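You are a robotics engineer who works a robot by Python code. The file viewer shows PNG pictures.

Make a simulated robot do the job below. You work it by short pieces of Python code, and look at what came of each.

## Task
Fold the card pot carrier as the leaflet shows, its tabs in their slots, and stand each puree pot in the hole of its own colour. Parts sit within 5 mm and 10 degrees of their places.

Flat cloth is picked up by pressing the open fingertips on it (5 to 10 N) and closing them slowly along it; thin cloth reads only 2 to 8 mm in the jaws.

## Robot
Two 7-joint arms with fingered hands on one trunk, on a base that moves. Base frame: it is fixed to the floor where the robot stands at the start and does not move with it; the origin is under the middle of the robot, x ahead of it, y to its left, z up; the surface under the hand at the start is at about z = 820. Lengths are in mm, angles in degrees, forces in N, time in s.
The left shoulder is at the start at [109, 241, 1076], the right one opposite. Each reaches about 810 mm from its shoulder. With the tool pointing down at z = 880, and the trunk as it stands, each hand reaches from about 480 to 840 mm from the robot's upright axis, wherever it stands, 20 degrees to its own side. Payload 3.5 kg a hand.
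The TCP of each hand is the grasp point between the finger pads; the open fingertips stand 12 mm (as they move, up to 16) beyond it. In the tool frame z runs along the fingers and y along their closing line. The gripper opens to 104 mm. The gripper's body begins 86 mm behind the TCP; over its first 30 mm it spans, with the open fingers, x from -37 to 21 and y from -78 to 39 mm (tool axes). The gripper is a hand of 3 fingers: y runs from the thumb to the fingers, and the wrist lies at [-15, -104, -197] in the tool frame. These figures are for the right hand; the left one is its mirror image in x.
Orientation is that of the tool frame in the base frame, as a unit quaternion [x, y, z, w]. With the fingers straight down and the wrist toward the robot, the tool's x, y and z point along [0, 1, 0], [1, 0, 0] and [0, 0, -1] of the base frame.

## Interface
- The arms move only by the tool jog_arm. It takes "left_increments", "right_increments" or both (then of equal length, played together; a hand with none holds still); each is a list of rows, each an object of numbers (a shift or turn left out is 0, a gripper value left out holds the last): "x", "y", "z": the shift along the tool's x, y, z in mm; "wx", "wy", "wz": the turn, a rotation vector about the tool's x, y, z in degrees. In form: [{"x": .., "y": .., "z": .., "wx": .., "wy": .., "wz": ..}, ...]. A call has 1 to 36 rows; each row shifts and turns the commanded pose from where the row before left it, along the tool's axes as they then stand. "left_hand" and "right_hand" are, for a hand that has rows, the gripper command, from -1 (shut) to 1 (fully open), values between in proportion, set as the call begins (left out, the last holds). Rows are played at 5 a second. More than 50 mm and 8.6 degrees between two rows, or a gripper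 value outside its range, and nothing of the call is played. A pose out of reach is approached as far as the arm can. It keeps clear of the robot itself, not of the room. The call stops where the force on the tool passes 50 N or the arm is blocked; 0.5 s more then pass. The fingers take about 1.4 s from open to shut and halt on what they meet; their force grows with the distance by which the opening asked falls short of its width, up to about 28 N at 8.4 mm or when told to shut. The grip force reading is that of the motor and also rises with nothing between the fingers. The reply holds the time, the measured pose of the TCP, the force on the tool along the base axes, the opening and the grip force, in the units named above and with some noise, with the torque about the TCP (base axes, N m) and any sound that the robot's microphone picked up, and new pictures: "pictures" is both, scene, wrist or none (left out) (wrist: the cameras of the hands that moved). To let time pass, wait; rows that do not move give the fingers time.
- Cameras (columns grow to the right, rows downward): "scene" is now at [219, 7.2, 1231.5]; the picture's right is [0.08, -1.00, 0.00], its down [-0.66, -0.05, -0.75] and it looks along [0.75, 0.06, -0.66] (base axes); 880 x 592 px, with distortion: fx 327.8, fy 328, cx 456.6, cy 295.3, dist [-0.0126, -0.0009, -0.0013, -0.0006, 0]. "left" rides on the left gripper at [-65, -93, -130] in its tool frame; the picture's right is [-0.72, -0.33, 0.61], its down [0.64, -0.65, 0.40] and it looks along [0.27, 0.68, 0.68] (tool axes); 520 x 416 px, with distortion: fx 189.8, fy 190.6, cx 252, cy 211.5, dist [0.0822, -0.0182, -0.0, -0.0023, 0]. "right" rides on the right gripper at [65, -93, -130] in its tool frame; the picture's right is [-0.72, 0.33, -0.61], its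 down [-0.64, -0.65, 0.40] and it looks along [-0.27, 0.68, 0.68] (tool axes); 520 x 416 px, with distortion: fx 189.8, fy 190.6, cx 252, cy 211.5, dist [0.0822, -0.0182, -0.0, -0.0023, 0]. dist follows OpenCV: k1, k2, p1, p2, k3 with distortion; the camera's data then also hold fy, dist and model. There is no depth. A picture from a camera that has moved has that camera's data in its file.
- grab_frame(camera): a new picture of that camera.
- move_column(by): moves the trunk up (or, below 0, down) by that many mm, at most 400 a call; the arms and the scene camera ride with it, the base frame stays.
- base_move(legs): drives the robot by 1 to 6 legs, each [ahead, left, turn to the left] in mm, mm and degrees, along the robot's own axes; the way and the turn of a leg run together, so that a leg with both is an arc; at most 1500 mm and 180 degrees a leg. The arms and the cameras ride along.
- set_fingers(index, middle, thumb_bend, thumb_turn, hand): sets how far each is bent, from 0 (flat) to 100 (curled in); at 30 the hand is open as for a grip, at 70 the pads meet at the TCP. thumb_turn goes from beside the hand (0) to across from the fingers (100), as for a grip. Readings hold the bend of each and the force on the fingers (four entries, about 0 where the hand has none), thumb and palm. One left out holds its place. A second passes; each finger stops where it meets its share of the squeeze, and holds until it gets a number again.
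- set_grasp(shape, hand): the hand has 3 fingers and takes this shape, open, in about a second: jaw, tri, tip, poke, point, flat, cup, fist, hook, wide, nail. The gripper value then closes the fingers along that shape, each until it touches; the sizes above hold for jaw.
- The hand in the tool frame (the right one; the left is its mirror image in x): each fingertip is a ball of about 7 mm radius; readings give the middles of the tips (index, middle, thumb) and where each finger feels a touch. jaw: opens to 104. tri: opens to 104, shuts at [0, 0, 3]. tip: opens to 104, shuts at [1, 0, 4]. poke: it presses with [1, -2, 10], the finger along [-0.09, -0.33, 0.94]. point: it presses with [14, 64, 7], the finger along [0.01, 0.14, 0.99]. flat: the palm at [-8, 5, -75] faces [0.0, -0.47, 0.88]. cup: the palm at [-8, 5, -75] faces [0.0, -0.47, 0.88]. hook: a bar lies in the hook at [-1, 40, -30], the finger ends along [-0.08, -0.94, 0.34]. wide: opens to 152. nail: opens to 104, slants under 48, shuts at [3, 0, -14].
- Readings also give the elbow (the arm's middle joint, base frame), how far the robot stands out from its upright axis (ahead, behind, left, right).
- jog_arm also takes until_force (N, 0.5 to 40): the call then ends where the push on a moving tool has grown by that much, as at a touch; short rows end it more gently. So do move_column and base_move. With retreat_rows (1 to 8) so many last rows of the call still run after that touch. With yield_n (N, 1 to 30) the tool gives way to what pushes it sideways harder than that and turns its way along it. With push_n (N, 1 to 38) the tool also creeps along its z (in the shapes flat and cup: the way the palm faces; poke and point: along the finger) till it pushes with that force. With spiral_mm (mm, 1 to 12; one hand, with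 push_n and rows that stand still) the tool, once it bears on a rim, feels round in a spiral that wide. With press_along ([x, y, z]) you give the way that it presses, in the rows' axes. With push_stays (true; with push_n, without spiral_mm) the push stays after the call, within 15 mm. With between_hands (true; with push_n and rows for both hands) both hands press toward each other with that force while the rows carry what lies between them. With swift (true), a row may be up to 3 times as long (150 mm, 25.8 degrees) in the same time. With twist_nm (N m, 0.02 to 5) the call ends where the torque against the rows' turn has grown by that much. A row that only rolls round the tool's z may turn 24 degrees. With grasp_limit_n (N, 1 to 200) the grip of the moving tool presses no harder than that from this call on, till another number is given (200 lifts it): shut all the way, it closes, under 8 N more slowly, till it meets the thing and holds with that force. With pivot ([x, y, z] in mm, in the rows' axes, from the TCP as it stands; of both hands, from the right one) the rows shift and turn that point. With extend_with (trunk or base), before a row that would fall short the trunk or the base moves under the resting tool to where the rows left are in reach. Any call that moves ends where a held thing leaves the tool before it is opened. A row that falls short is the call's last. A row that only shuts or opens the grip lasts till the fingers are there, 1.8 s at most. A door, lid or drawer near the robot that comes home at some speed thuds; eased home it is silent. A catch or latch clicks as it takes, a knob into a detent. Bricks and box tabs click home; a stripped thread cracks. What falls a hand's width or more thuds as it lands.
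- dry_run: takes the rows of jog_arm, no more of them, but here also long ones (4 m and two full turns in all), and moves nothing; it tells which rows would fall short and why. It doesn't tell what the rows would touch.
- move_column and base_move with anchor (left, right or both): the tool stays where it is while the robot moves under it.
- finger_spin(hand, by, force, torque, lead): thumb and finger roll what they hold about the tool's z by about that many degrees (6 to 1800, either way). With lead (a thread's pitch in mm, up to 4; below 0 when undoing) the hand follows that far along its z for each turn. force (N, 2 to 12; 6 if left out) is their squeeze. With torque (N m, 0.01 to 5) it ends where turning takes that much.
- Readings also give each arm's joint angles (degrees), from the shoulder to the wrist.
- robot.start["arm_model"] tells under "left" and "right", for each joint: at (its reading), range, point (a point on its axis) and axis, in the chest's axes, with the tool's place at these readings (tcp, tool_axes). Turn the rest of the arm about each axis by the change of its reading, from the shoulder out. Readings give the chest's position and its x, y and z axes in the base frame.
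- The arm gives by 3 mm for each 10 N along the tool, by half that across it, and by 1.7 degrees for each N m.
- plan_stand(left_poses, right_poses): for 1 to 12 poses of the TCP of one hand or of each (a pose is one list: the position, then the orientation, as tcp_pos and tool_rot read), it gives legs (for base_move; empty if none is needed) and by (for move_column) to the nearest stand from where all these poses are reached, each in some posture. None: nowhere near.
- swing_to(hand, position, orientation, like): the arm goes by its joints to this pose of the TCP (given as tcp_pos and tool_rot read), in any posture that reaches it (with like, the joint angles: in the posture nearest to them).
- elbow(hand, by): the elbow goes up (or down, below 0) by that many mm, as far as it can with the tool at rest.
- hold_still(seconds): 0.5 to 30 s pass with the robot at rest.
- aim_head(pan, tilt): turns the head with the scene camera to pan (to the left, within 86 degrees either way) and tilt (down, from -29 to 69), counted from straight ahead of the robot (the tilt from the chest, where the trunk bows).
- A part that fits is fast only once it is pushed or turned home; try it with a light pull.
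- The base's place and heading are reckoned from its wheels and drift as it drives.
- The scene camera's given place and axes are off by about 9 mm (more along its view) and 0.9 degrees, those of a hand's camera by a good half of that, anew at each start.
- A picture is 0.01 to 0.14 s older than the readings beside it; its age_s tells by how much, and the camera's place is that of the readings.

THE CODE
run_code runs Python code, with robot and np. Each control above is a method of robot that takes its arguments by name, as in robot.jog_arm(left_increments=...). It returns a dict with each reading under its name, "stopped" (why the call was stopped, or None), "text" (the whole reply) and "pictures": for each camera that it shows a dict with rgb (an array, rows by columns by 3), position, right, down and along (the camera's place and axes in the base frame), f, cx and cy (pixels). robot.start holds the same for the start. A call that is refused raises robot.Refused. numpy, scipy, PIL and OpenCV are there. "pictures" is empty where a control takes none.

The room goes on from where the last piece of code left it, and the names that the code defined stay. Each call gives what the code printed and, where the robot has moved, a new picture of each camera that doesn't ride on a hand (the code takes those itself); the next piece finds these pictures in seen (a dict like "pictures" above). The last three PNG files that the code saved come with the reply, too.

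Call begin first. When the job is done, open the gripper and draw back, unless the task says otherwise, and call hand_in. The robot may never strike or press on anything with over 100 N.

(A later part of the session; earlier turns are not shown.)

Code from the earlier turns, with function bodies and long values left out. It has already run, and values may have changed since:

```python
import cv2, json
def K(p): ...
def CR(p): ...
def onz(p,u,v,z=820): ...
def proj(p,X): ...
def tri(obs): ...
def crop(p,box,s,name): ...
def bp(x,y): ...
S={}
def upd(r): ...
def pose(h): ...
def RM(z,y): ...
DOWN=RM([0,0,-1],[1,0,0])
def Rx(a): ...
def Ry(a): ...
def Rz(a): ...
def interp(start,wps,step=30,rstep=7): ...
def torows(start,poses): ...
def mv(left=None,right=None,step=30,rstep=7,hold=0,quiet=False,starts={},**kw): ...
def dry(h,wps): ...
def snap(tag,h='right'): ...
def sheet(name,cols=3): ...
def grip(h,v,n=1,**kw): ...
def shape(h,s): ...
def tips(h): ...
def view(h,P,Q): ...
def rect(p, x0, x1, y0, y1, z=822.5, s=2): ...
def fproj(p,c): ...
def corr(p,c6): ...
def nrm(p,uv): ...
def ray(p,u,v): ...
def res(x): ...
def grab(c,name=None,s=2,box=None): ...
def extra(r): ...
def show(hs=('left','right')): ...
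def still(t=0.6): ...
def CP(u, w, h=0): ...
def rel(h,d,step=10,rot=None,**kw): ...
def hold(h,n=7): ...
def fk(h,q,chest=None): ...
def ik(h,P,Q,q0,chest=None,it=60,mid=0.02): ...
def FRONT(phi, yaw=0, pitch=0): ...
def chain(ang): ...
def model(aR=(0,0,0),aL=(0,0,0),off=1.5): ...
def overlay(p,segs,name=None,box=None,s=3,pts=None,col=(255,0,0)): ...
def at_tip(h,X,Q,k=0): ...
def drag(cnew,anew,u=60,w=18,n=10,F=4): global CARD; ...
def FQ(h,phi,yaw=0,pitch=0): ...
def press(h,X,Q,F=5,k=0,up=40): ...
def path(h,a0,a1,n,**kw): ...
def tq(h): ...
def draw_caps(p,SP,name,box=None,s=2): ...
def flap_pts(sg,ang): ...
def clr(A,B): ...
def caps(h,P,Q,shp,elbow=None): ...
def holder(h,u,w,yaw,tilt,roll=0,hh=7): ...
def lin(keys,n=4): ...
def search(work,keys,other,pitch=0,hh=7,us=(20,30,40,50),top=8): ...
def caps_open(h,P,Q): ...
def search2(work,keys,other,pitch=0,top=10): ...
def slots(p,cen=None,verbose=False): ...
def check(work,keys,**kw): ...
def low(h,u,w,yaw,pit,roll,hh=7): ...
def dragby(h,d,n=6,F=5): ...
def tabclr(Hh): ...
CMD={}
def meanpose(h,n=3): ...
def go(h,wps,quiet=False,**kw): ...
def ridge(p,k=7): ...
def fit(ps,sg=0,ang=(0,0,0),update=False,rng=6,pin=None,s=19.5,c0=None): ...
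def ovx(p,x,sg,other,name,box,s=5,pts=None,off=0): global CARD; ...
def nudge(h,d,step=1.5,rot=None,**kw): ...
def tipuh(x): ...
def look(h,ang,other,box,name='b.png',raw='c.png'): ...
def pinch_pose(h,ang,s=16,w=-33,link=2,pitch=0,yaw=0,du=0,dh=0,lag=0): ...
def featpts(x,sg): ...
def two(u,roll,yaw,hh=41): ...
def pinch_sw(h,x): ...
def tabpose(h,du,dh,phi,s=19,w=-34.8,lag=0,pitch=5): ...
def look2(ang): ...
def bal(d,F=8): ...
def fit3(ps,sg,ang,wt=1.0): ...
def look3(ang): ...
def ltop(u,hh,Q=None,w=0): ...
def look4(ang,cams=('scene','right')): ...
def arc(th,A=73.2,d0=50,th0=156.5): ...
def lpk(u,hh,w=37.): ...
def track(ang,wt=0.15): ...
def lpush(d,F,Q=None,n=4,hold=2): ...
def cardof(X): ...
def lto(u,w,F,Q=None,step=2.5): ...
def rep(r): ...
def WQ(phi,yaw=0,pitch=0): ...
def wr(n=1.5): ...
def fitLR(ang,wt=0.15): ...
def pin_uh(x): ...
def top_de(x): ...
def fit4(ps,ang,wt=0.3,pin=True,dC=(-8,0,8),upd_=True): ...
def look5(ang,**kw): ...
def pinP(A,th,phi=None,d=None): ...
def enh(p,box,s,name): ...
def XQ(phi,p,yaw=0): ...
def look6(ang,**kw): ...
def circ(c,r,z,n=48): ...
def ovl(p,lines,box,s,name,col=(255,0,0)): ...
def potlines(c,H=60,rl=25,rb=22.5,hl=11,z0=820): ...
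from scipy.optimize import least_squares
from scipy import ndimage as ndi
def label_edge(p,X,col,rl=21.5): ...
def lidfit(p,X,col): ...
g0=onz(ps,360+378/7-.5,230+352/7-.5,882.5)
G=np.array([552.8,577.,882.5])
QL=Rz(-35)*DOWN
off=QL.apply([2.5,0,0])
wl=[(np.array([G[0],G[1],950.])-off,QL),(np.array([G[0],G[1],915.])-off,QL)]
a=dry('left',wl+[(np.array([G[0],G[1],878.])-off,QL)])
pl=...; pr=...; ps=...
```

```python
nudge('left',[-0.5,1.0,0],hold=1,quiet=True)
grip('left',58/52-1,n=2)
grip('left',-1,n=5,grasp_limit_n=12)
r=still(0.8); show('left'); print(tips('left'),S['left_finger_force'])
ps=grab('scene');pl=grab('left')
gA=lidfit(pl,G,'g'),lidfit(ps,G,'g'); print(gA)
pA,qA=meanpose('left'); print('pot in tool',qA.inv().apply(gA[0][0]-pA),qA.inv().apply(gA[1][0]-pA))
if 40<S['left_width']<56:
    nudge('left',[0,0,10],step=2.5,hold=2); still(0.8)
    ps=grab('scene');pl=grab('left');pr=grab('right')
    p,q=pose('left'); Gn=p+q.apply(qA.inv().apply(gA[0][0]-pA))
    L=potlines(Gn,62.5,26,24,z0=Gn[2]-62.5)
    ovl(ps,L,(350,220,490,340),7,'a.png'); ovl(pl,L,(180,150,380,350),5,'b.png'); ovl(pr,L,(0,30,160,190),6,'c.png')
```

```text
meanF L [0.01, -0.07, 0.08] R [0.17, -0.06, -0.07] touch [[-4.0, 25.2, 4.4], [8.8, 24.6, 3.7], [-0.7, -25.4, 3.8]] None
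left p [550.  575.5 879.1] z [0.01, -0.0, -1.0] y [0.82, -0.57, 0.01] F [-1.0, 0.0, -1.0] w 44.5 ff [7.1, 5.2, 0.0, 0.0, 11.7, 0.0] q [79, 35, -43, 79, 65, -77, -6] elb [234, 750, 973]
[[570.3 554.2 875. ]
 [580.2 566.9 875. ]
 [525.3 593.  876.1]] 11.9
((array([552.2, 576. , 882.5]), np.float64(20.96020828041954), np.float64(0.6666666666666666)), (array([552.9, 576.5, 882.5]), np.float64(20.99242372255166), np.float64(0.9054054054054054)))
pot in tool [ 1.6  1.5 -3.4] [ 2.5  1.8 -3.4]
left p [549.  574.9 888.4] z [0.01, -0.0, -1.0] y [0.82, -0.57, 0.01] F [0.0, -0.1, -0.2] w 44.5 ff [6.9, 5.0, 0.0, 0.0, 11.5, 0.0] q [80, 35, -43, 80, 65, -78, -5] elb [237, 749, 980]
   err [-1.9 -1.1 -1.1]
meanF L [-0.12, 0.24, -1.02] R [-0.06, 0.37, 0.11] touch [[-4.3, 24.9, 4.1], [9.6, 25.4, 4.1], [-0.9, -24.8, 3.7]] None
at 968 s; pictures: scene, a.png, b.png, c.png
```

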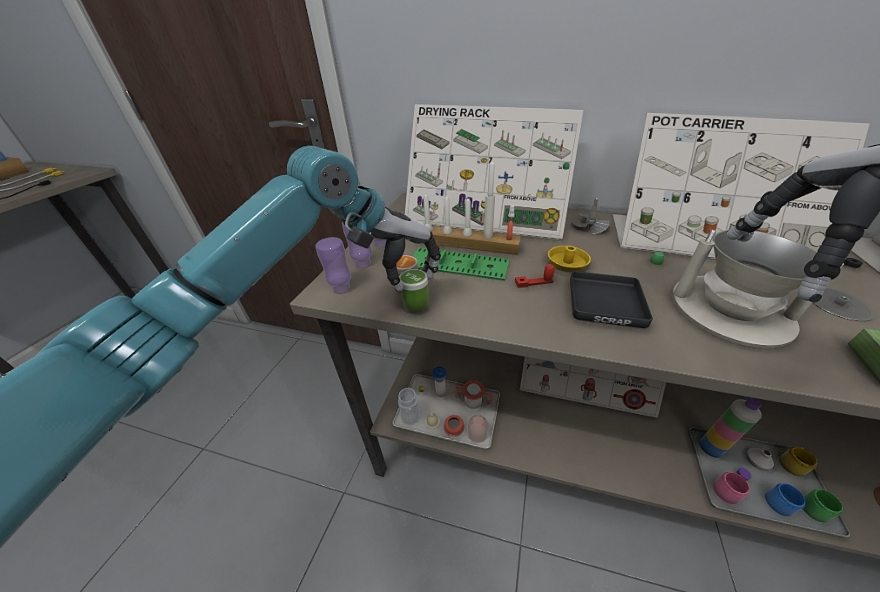

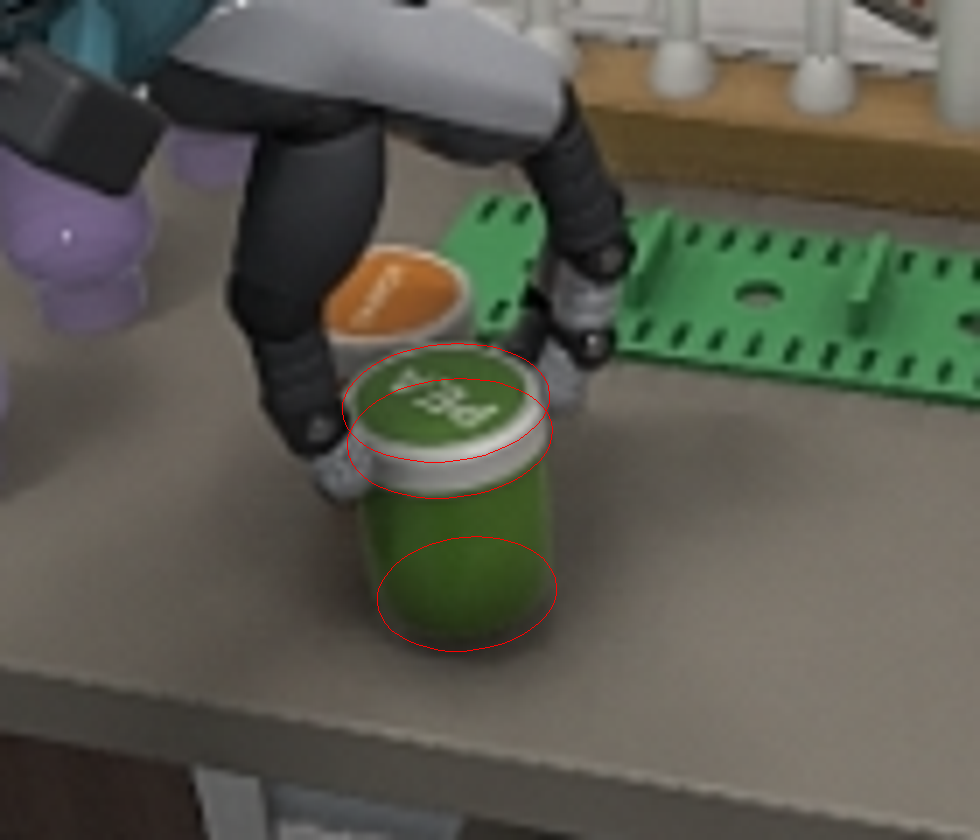

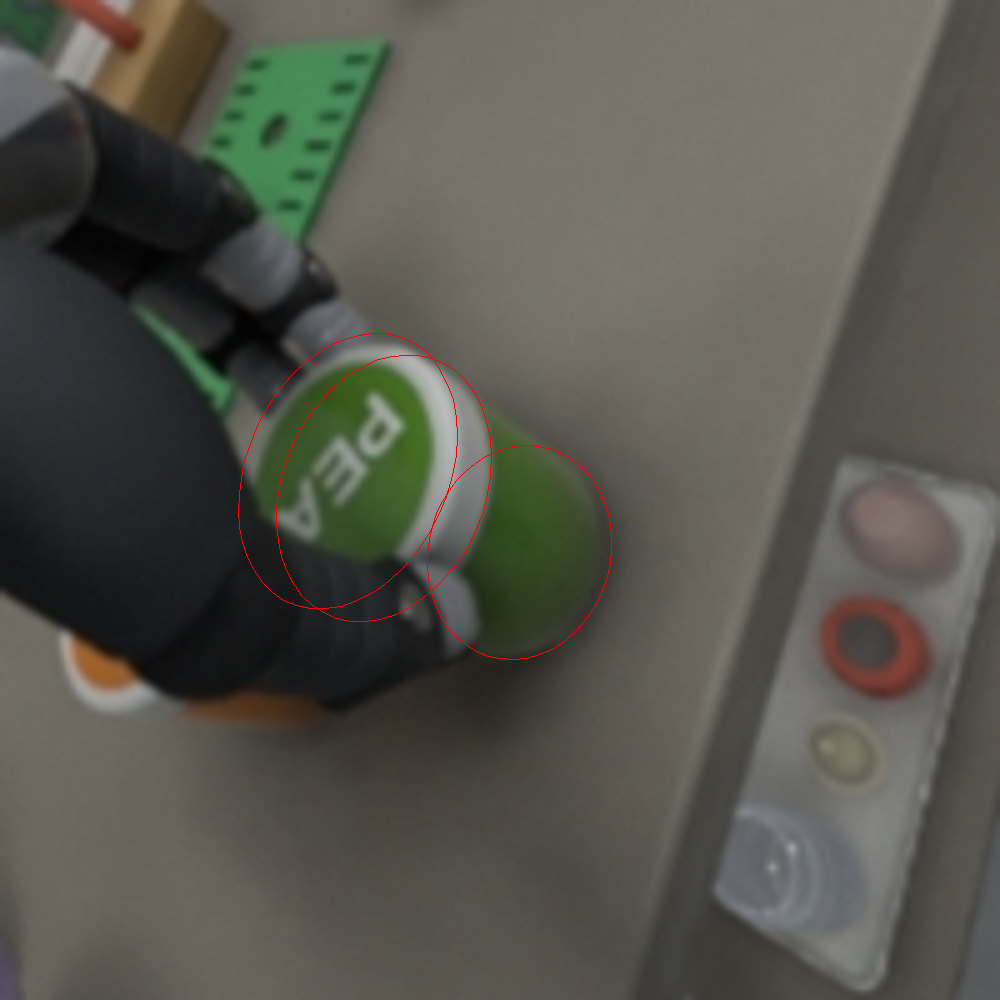

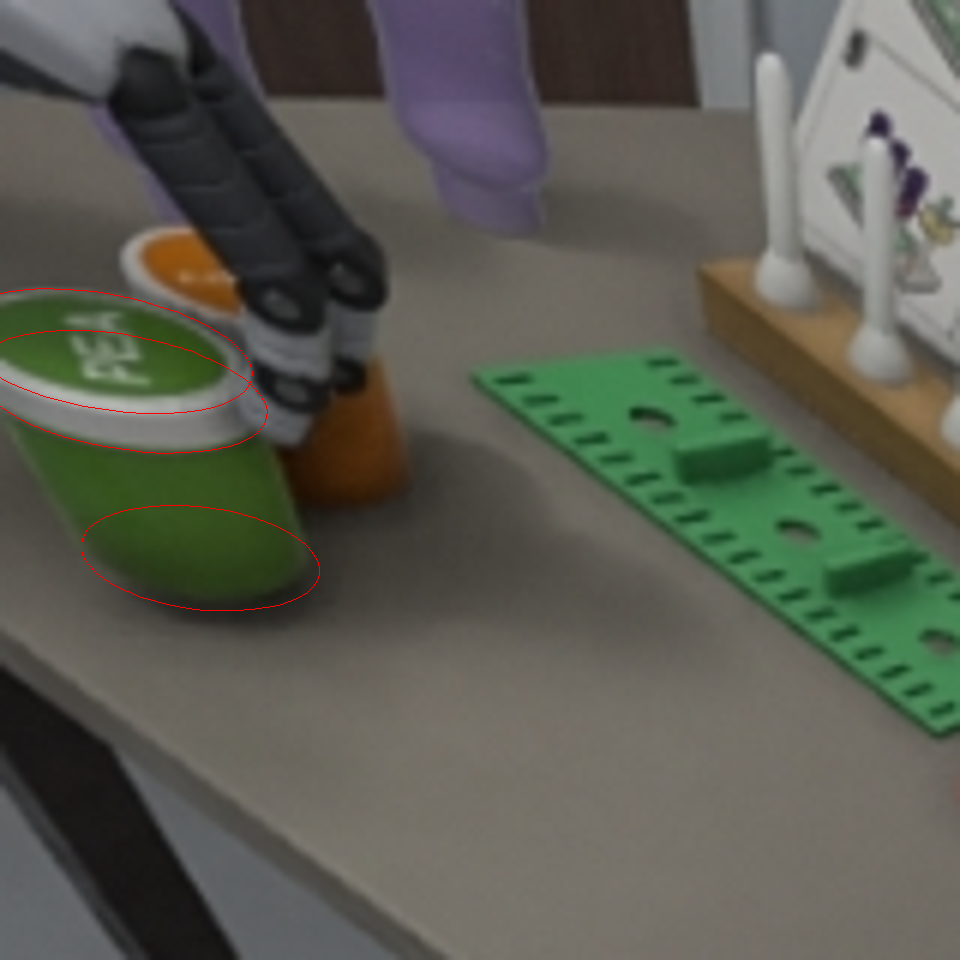

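```python
potT=np.array([2.0,0.7,-3.4])
p,q=CMD['left']
wl=[(np.array([p[0],p[1],960.]),QL),(np.array([535,500,1030.]),QL)]
a=dry('left',wl)
if 'every row' in a['text']:
    go('left',wl,step=14,hold=2)
    still(0.6)
    r=upd(robot.aim_head(pan=0,tilt=38))
    r=upd(robot.base_move(legs=[[0,-585,0]])); extra(r); CMD.clear()
    print(r['stopped'],S['robot x, y, heading']); show(); still(0.6)
```

```text
every row is in reach
left fingertips at the last pose, as now bent (base frame): [[557.0, 478.0, 1027.0], [567.0, 491.0, 1027.0], [511.0, 517.0, 1028.0]]
left p [ 533.9  499.4 1029.8] z [0.0, -0.0, -1.0] y [0.82, -0.57, 0.0] F [-0.4, -0.4, -0.7] w 44.5 ff [6.9, 5.1, 0.1, 0.0, 11.4, 0.1] q [98, 24, -43, 77, 65, -93, 5] elb [280, 701, 1053]
   err [-1.1 -0.6 -0.2]
meanF L [-0.19, -0.06, -1.28] R [-0.32, 0.0, -0.01] touch [[-4.4, 25.1, 3.8], [9.2, 24.6, 3.6], [0.2, -24.9, 3.8]] None
None [-128.2, -237.2, -0.9]
left p [ 530.6 -106.3 1029.4] z [0.0, -0.0, -1.0] y [0.8, -0.59, 0.0] F [0.4, -0.7, -1.0] w 43.7 ff [6.5, 4.5, 0.0, 0.0, 11.4, 0.0] q [98, 24, -43, 77, 65, -93, 6] elb [278, 102, 1052]
right p [ 478.7 -469.8 1038.3] z [-0.03, 0.26, -0.97] y [0.99, 0.15, 0.0] F [-0.7, 0.3, -0.4] w 100.7 ff [0.0, 0.0, 0.1, 0.0, 0.0, 0.0] q [88, 37, -30, 95, 65, -100, 33] elb [229, -654, 1018]
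meanF L [-0.31, 0.29, -0.82] R [0.18, 0.07, 0.02] touch [[-5.3, 24.1, 3.9], [8.7, 25.9, 4.5], [-0.5, -26.4, 3.0]] None
at 978 s; pictures: scene
```

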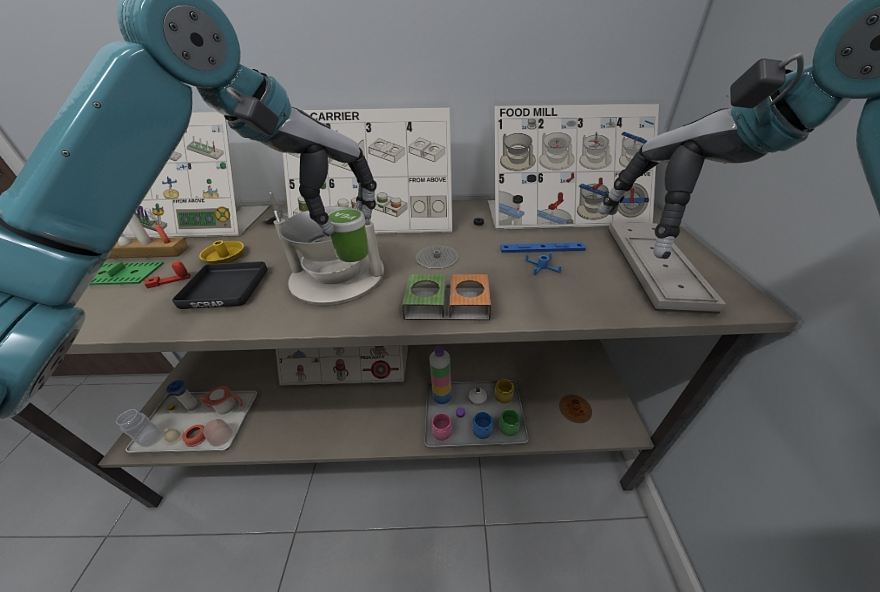

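```python
r=upd(robot.base_move(legs=[[40,-40,0.9]])); extra(r); CMD.clear()
print(r['stopped'],S['robot x, y, heading']); show()
QR=Rz(5)*Rx(20)*DOWN
wr_=[(np.array([590,-370,930.]),QR)]
a=dry('right',wr_)
if 'every row' in a['text']: go('right',wr_,step=20,hold=2)
ps=grab('scene');pl=grab('left','b.png',2);pr=grab('right','c.png',2)
```

```text
None [-83.6, -279.3, -0.2]
left p [ 569.  -134.9 1029.7] z [0.0, -0.0, -1.0] y [0.81, -0.58, 0.0] F [0.7, 0.4, 0.1] w 43.7 ff [6.5, 4.5, 0.1, 0.0, 11.4, 0.1] q [98, 24, -43, 77, 65, -93, 6] elb [312, 66, 1053]
right p [ 521.6 -500.7 1037.9] z [-0.04, 0.26, -0.97] y [0.99, 0.16, 0.01] F [0.8, -0.9, -0.7] w 100.7 ff [0.1, 0.1, 0.0, 0.1, 0.0, 0.0] q [88, 37, -30, 95, 65, -100, 33] elb [270, -694, 1019]
every row is in reach
right fingertips at the last pose, as now bent (base frame): [[643.0, -359.0, 928.0], [650.0, -374.0, 923.0], [530.0, -375.0, 928.0]]
right p [ 590.3 -369.9  927.9] z [-0.03, 0.34, -0.94] y [1.0, 0.09, -0.0] F [-1.0, 0.6, 0.4] w 100.7 ff [0.1, 0.0, 0.0, 0.1, 0.1, 0.0] q [80, 20, -40, 83, 48, -83, 42] elb [295, -603, 969]
   err [ 0.3  0.1 -2.1]
at 983 s; pictures: scene, b.png, c.png
```

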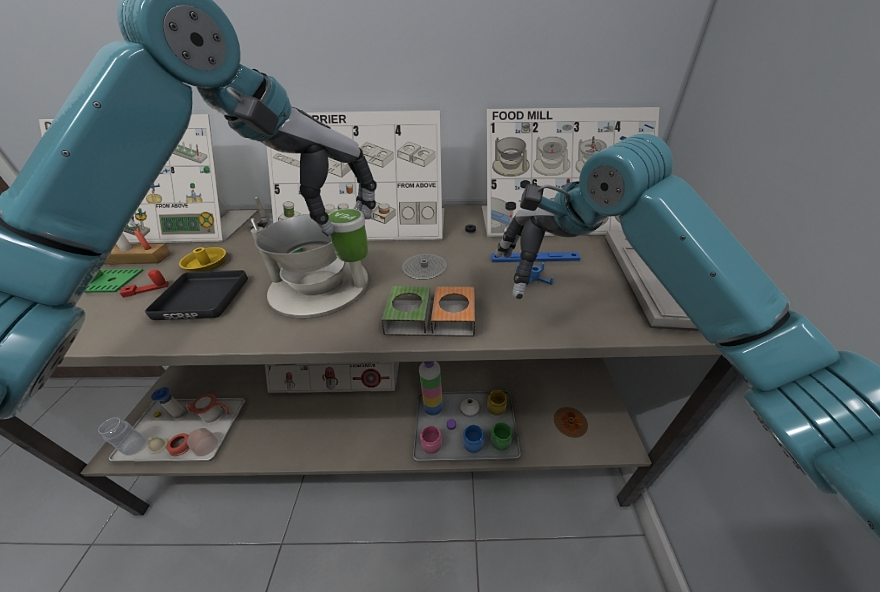

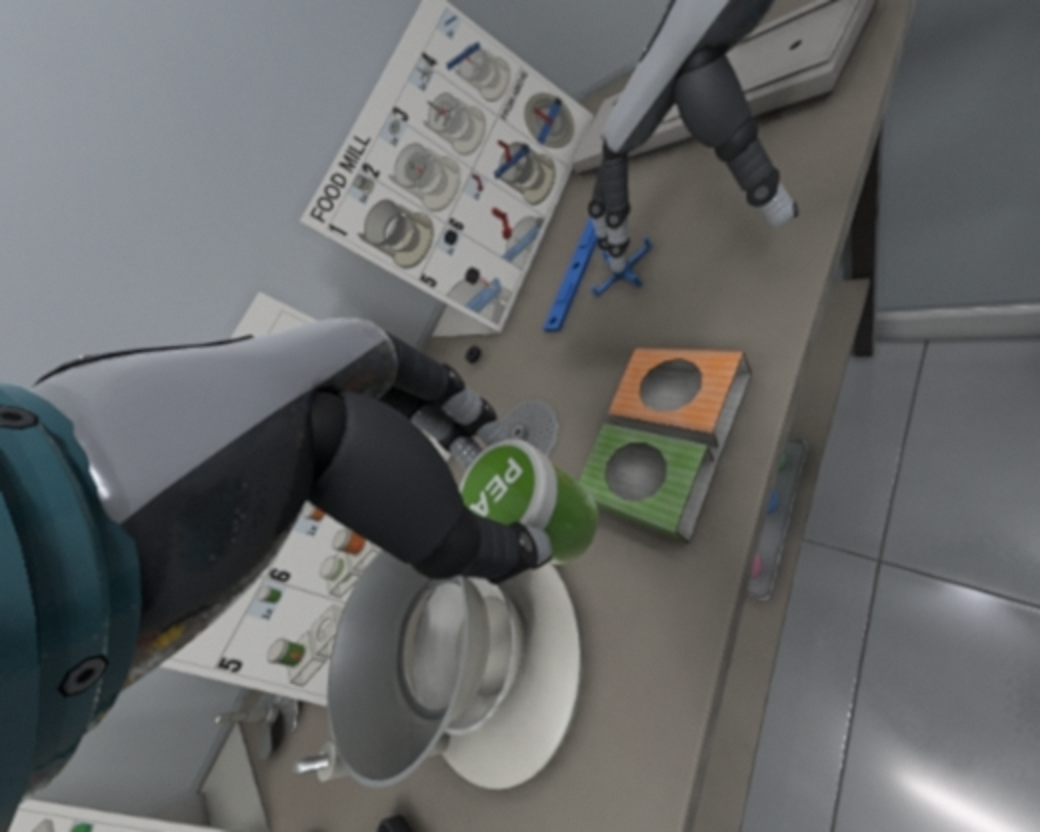

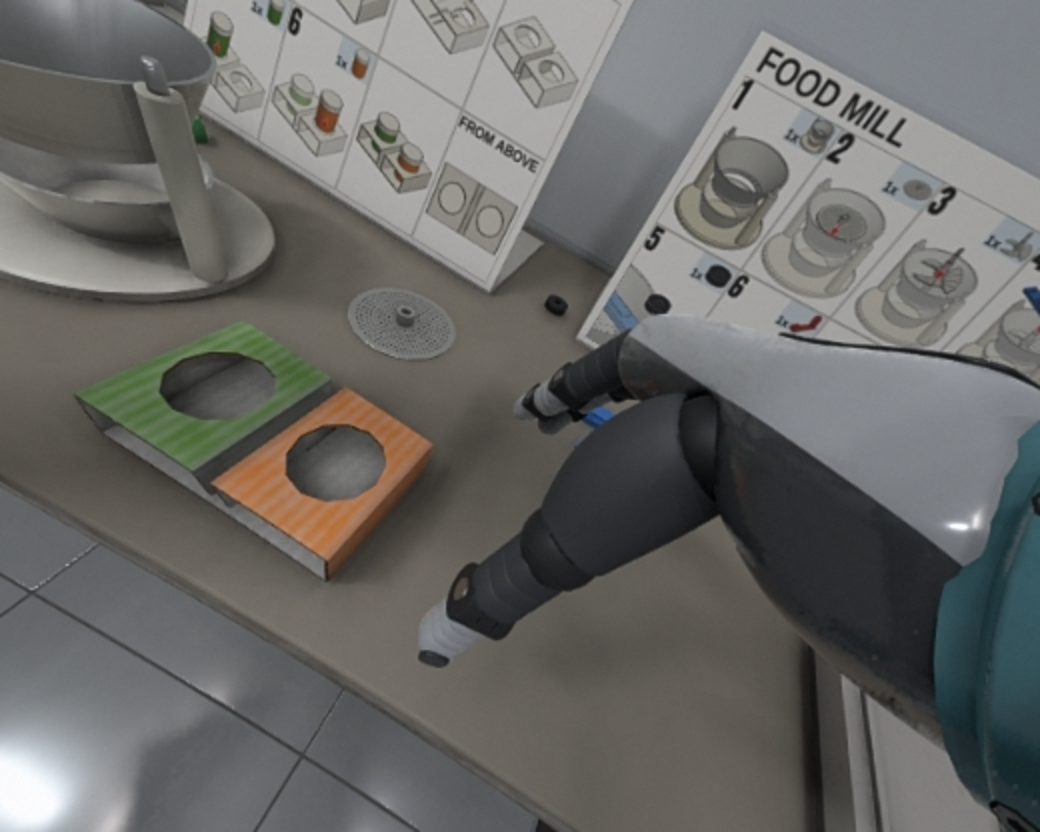

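```python
def holefit(p,X,col,z=857.,rng=(20,32),dbg=False):
    """radial search on the top plane for the step from grey (hole) to the printed colour"""
    rgb=p['rgb'].astype(float); X=np.array([X[0],X[1],z],float)
    tot=rgb.sum(2)+30
    s=(rgb[...,1]-rgb[...,2])/tot if col=='g' else (rgb[...,0]-rgb[...,2])/tot
    s2=(rgb[...,1]-rgb[...,2]) if col=='g' else (rgb[...,0]-rgb[...,2])
    for it in range(3):
        pts=[]; lo,hi=(rng if it else (14,34))
        rr=np.arange(lo,hi,0.25)
        for t in np.radians(np.arange(0,360,5)):
            P=np.stack([X[0]+rr*np.cos(t),X[1]+rr*np.sin(t),np.full(len(rr),z)],1)
            v=ndi.map_coordinates(s2,proj(p,P)[:,::-1].T,order=1); g=ndi.gaussian_filter1d(v,3,order=1,mode='nearest')
            k=g.argmax()
            if 2<k<len(rr)-3 and v[k:].max()-v[:k].min()>18: pts.append(P[k,:2])
        pts=np.array(pts)
        f=least_squares(lambda a:np.linalg.norm(pts-a[:2],axis=1)-a[2],[X[0],X[1],26],loss='cauchy',f_scale=0.5)
        X[:2]=f.x[:2]
    return X,round(f.x[2],1),int(np.sum(np.abs(f.fun)<0.8))
hg=onz(ps,407,302,857);ho=onz(ps,454,302,857);print(hg,ho)
for nm,p in (('s',ps),('l',pl),('r',pr)):
    print(nm,holefit(p,hg,'g'),holefit(p,ho,'o'))
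A=holefit(ps,hg,'g')[0];B=holefit(ps,ho,'o')[0]
L=[circ(A,26,857),circ(B,26,857)]
ovl(ps,L,(370,270,490,350),8,'a.png'); ovl(pl,L,(280,160,390,280),8,'b.png'); ovl(pr,L,(30,150,230,300),5,'c.png')
```

```text
[ 597.8 -197.9  857. ] [ 597.1 -280.6  857. ]
s (array([ 599.1, -197.2,  857. ]), np.float64(26.5), 65) (array([ 596.3, -279.7,  857. ]), np.float64(26.1), 65)
l (array([ 598.5, -196.8,  857. ]), np.float64(26.2), 70) (array([ 595.8, -279.5,  857. ]), np.float64(25.9), 71)
r (array([ 597.6, -197.2,  857. ]), np.float64(26.4), 69) (array([ 594.9, -280.2,  857. ]), np.float64(26.3), 72)
at 983 s; pictures: a.png, b.png, c.png
```

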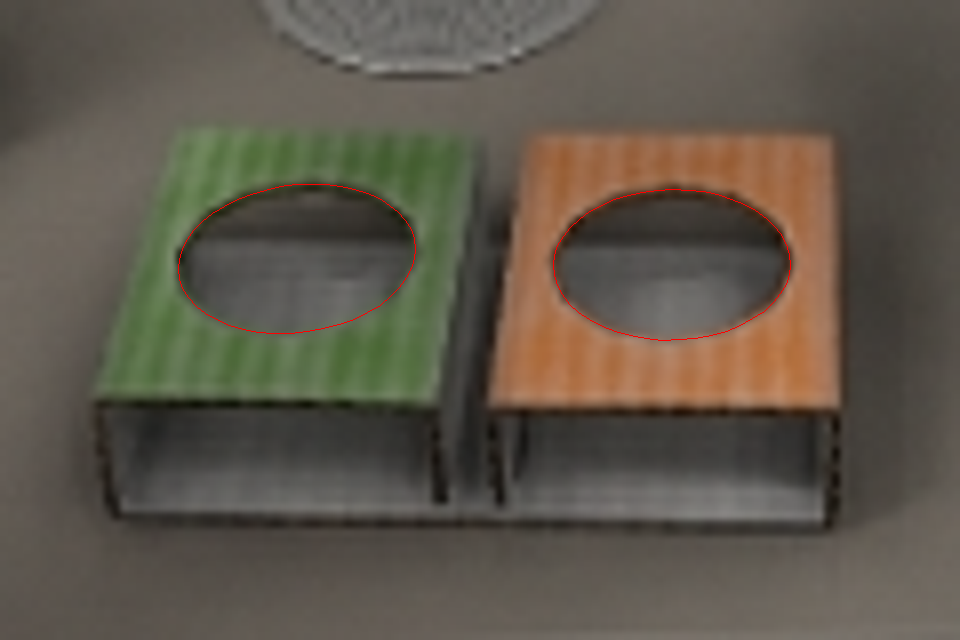

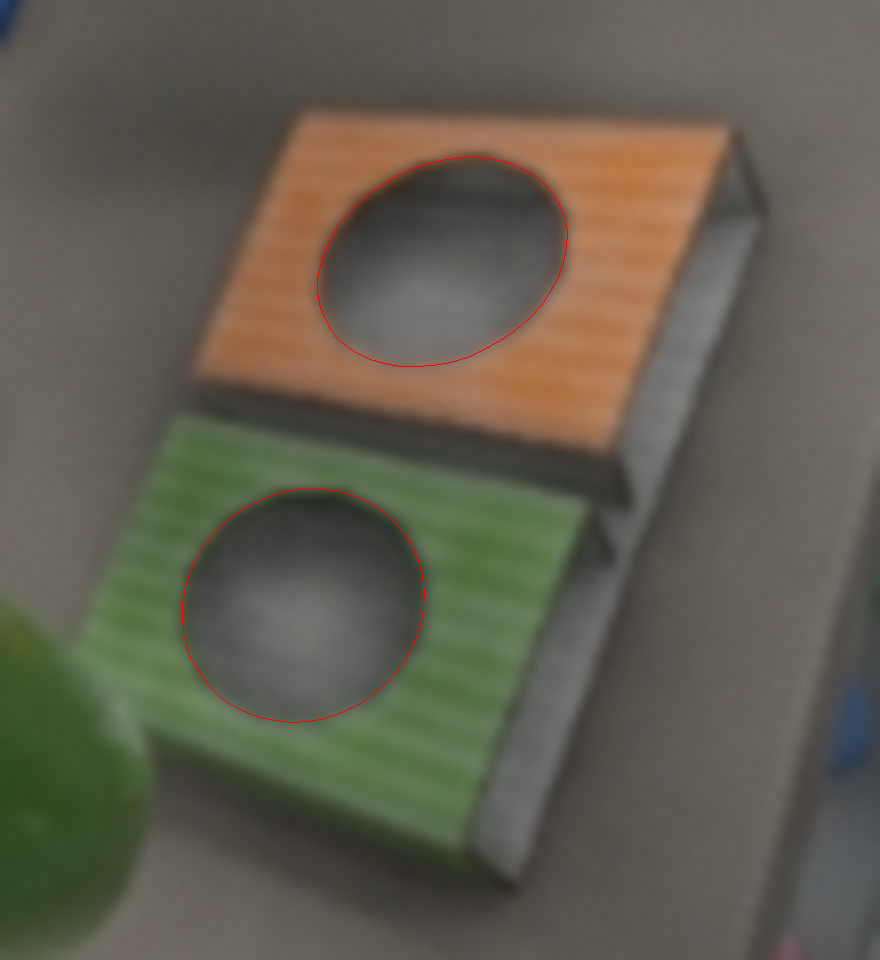

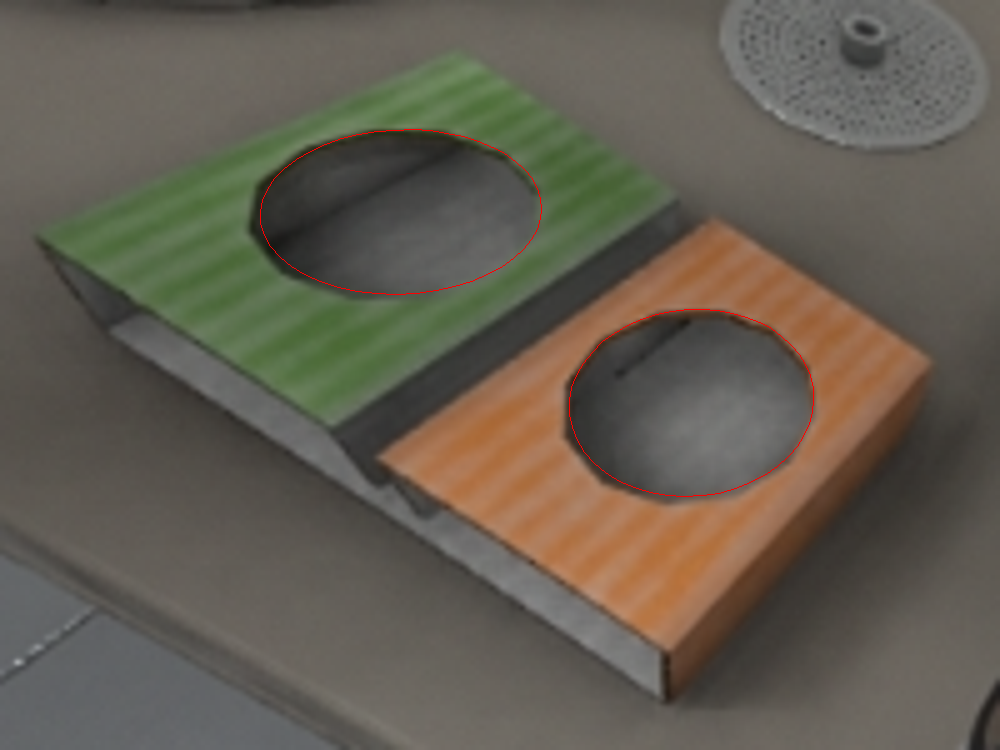

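```python
HG=np.array([598.4,-197.0,857.]); HO=np.array([595.7,-279.8,857.])
QL=Rz(-33)*DOWN
def tcp_for(c,ztop,Q): return np.array([c[0],c[1],ztop])-Q.apply(potT)
wl=[(np.array([585,-190,1000.]),QL),(tcp_for(HG,931.5,QL),QL)]
a=dry('left',wl+[(tcp_for(HG,884,QL),QL)])
if 'every row' in a['text']:
    go('left',wl,step=12,hold=3)
    still(0.8)
def potview(h,col,boxes):
    global ps,pl,pr
    ps=grab('scene');pl=grab('left');pr=grab('right')
    p,q=meanpose(h); top=p+q.apply(potT); print('top (kin)',top)
    for nm,pp in (('s',ps),('l',pl),('r',pr)):
        try: print(nm,lidfit(pp,top,col))
        except Exception as e: print(nm,'fail')
    L=potlines(top,62.5,25.3,23.5,z0=top[2]-62.5)+[circ(HG if col=='g' else HO,26,857)]
    for pp,b,n in zip((ps,pl,pr),boxes,('a.png','b.png','c.png')): ovl(pp,L,b,int(1000/max(b[2]-b[0],b[3]-b[1])),n)
    return top
top=potview('left','g',[(360,240,470,350),(200,180,360,340),(20,70,200,250)])
```

```text
every row is in reach
left fingertips at the last pose, as now bent (base frame): [[617.0, -219.0, 876.0], [627.0, -205.0, 876.0], [571.0, -182.0, 877.0]]
left p [ 595.5 -197.9  928.1] z [-0.0, -0.0, -1.0] y [0.84, -0.54, 0.0] F [0.3, 0.2, -0.7] w 43.0 ff [7.5, 4.7, 0.0, 0.0, 11.7, 0.0] q [89, 17, -49, 74, 55, -82, 10] elb [319, 31, 1004]
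   err [-1.2  0.4  0. ]
meanF L [-0.25, -0.1, -1.01] R [-0.16, 0.03, -0.03] touch [[-3.9, 23.6, 4.1], [9.2, 24.9, 4.3], [0.0, -26.4, 1.9]] None
top (kin) [ 597.1 -196.7  931.5]
s (array([ 595.8, -197. ,  931.5]), np.float64(20.406201751386533), np.float64(0.84))
l (array([ 593.5, -197.2,  931.5]), np.float64(20.254883734662787), np.float64(0.6709677419354839))
r (array([ 595.6, -197.1,  931.5]), np.float64(20.925331991861288), np.float64(1.0))
at 990 s; pictures: scene, a.png, b.png, c.png
```

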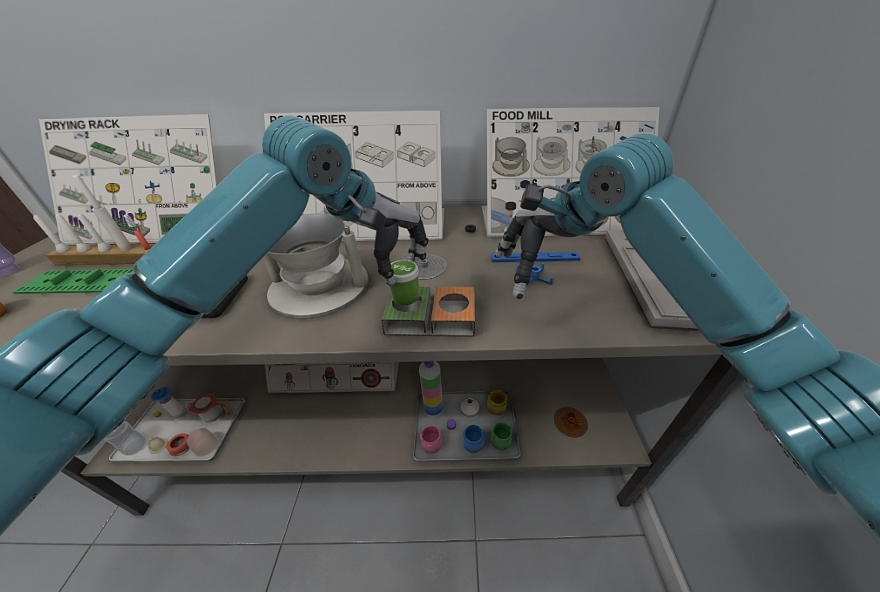

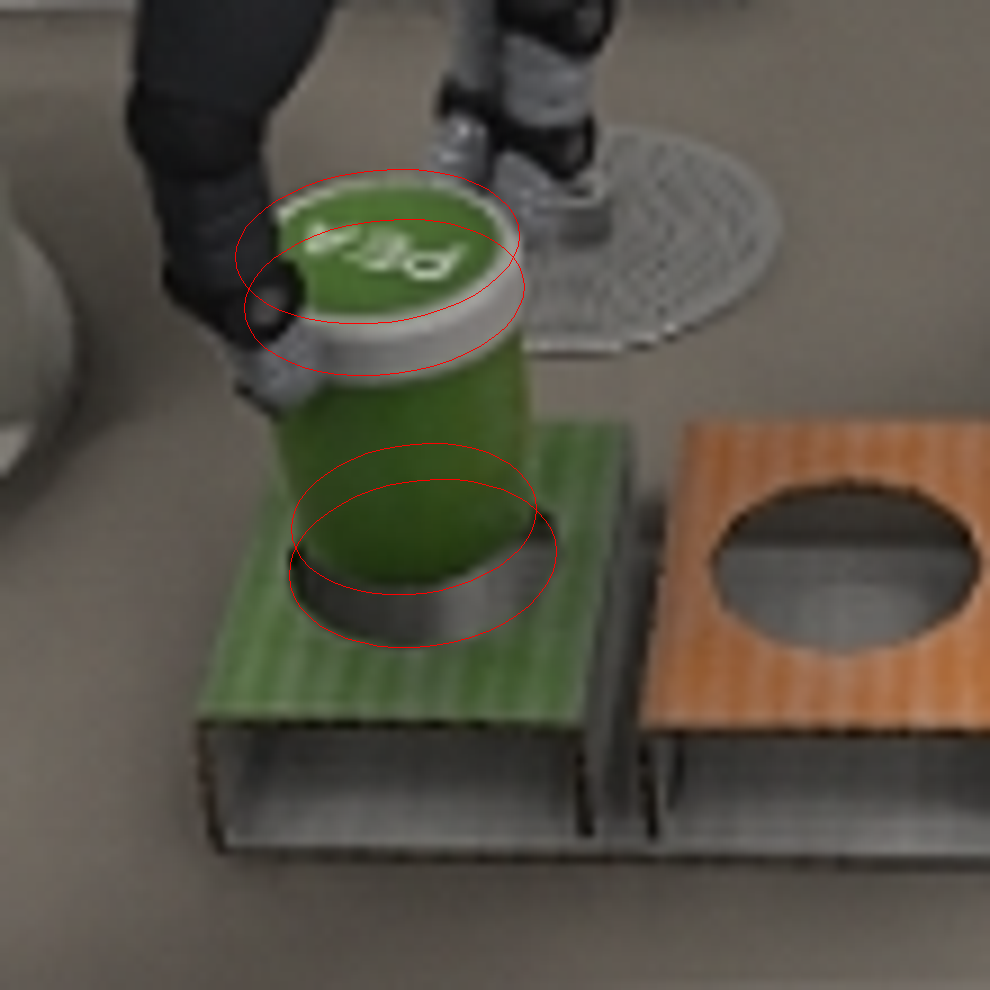

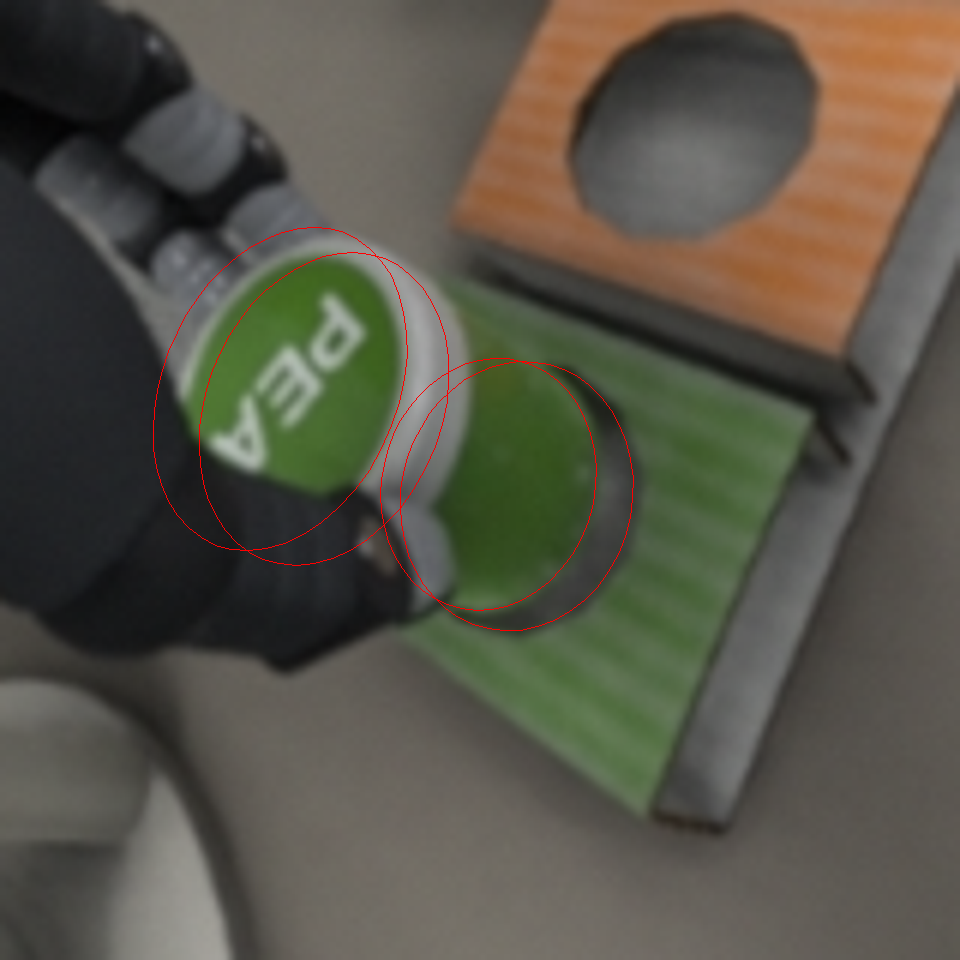

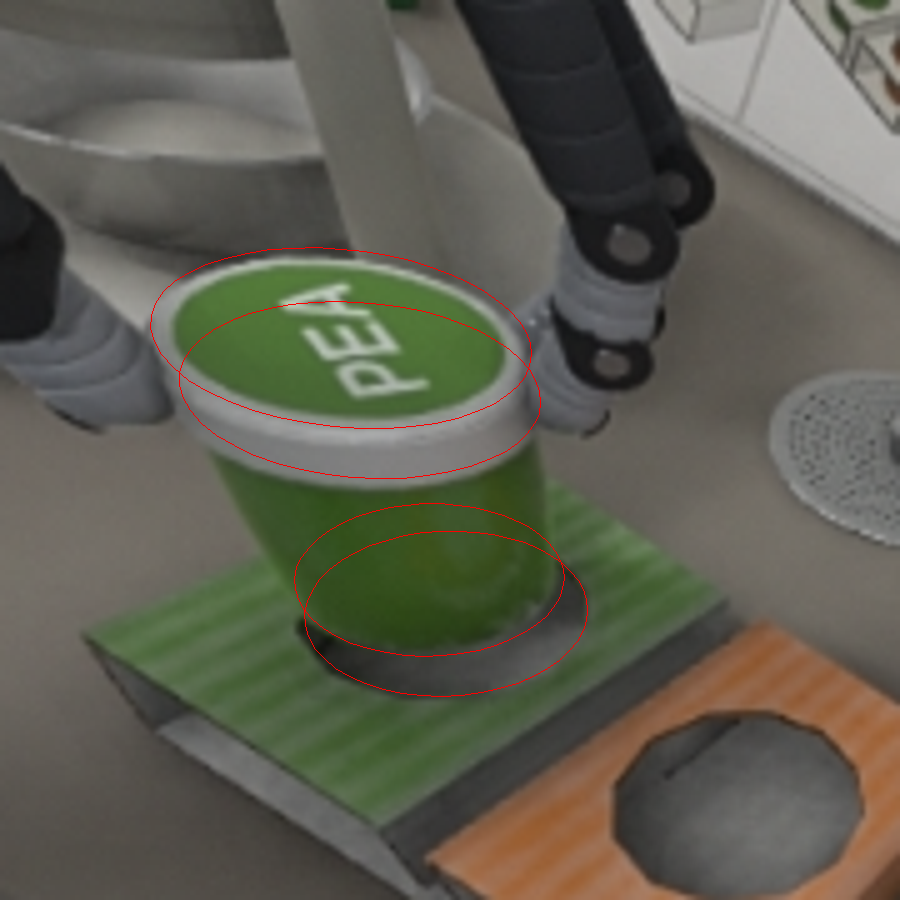

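```python
nudge('left',[2.0,0,-5],step=2.5,hold=1,quiet=True); print(pose('left')[0])
r=nudge('left',[0,0,-20],step=2,until_force=1.5,hold=2)
print(r['stopped'],r.get('left_mean force'))
still(0.6)
top=potview('left','g',[(360,240,470,350),(200,180,360,340),(20,70,200,250)])
```

```text
[ 597.7 -199.3  922.3]
left p [ 599.  -199.1  902.7] z [-0.0, -0.0, -1.0] y [0.84, -0.54, 0.0] F [0.7, -0.3, 0.0] w 42.8 ff [7.5, 4.9, 0.0, 0.1, 11.9, 0.0] q [86, 17, -50, 73, 54, -79, 9] elb [313, 29, 991]
   err [ 0.3 -0.8 -0.4]
None [0.16, -0.25, -0.76]
meanF L [-0.06, 0.02, -0.94] R [0.07, -0.09, 0.12] touch [[-3.8, 24.2, 3.8], [8.9, 24.9, 4.2], [-0.2, -26.2, 2.4]] None
top (kin) [ 600.8 -197.8  906.3]
s (array([ 599.6, -197.1,  906.3]), np.float64(20.510726463754825), np.float64(0.8356164383561644))
l (array([ 598.9, -197.7,  906.3]), np.float64(20.447261687175004), np.float64(0.6753246753246753))
r (array([ 599.2, -197.2,  906.3]), np.float64(20.928660583687147), np.float64(1.0))
at 996 s; pictures: scene, a.png, b.png, c.png
```

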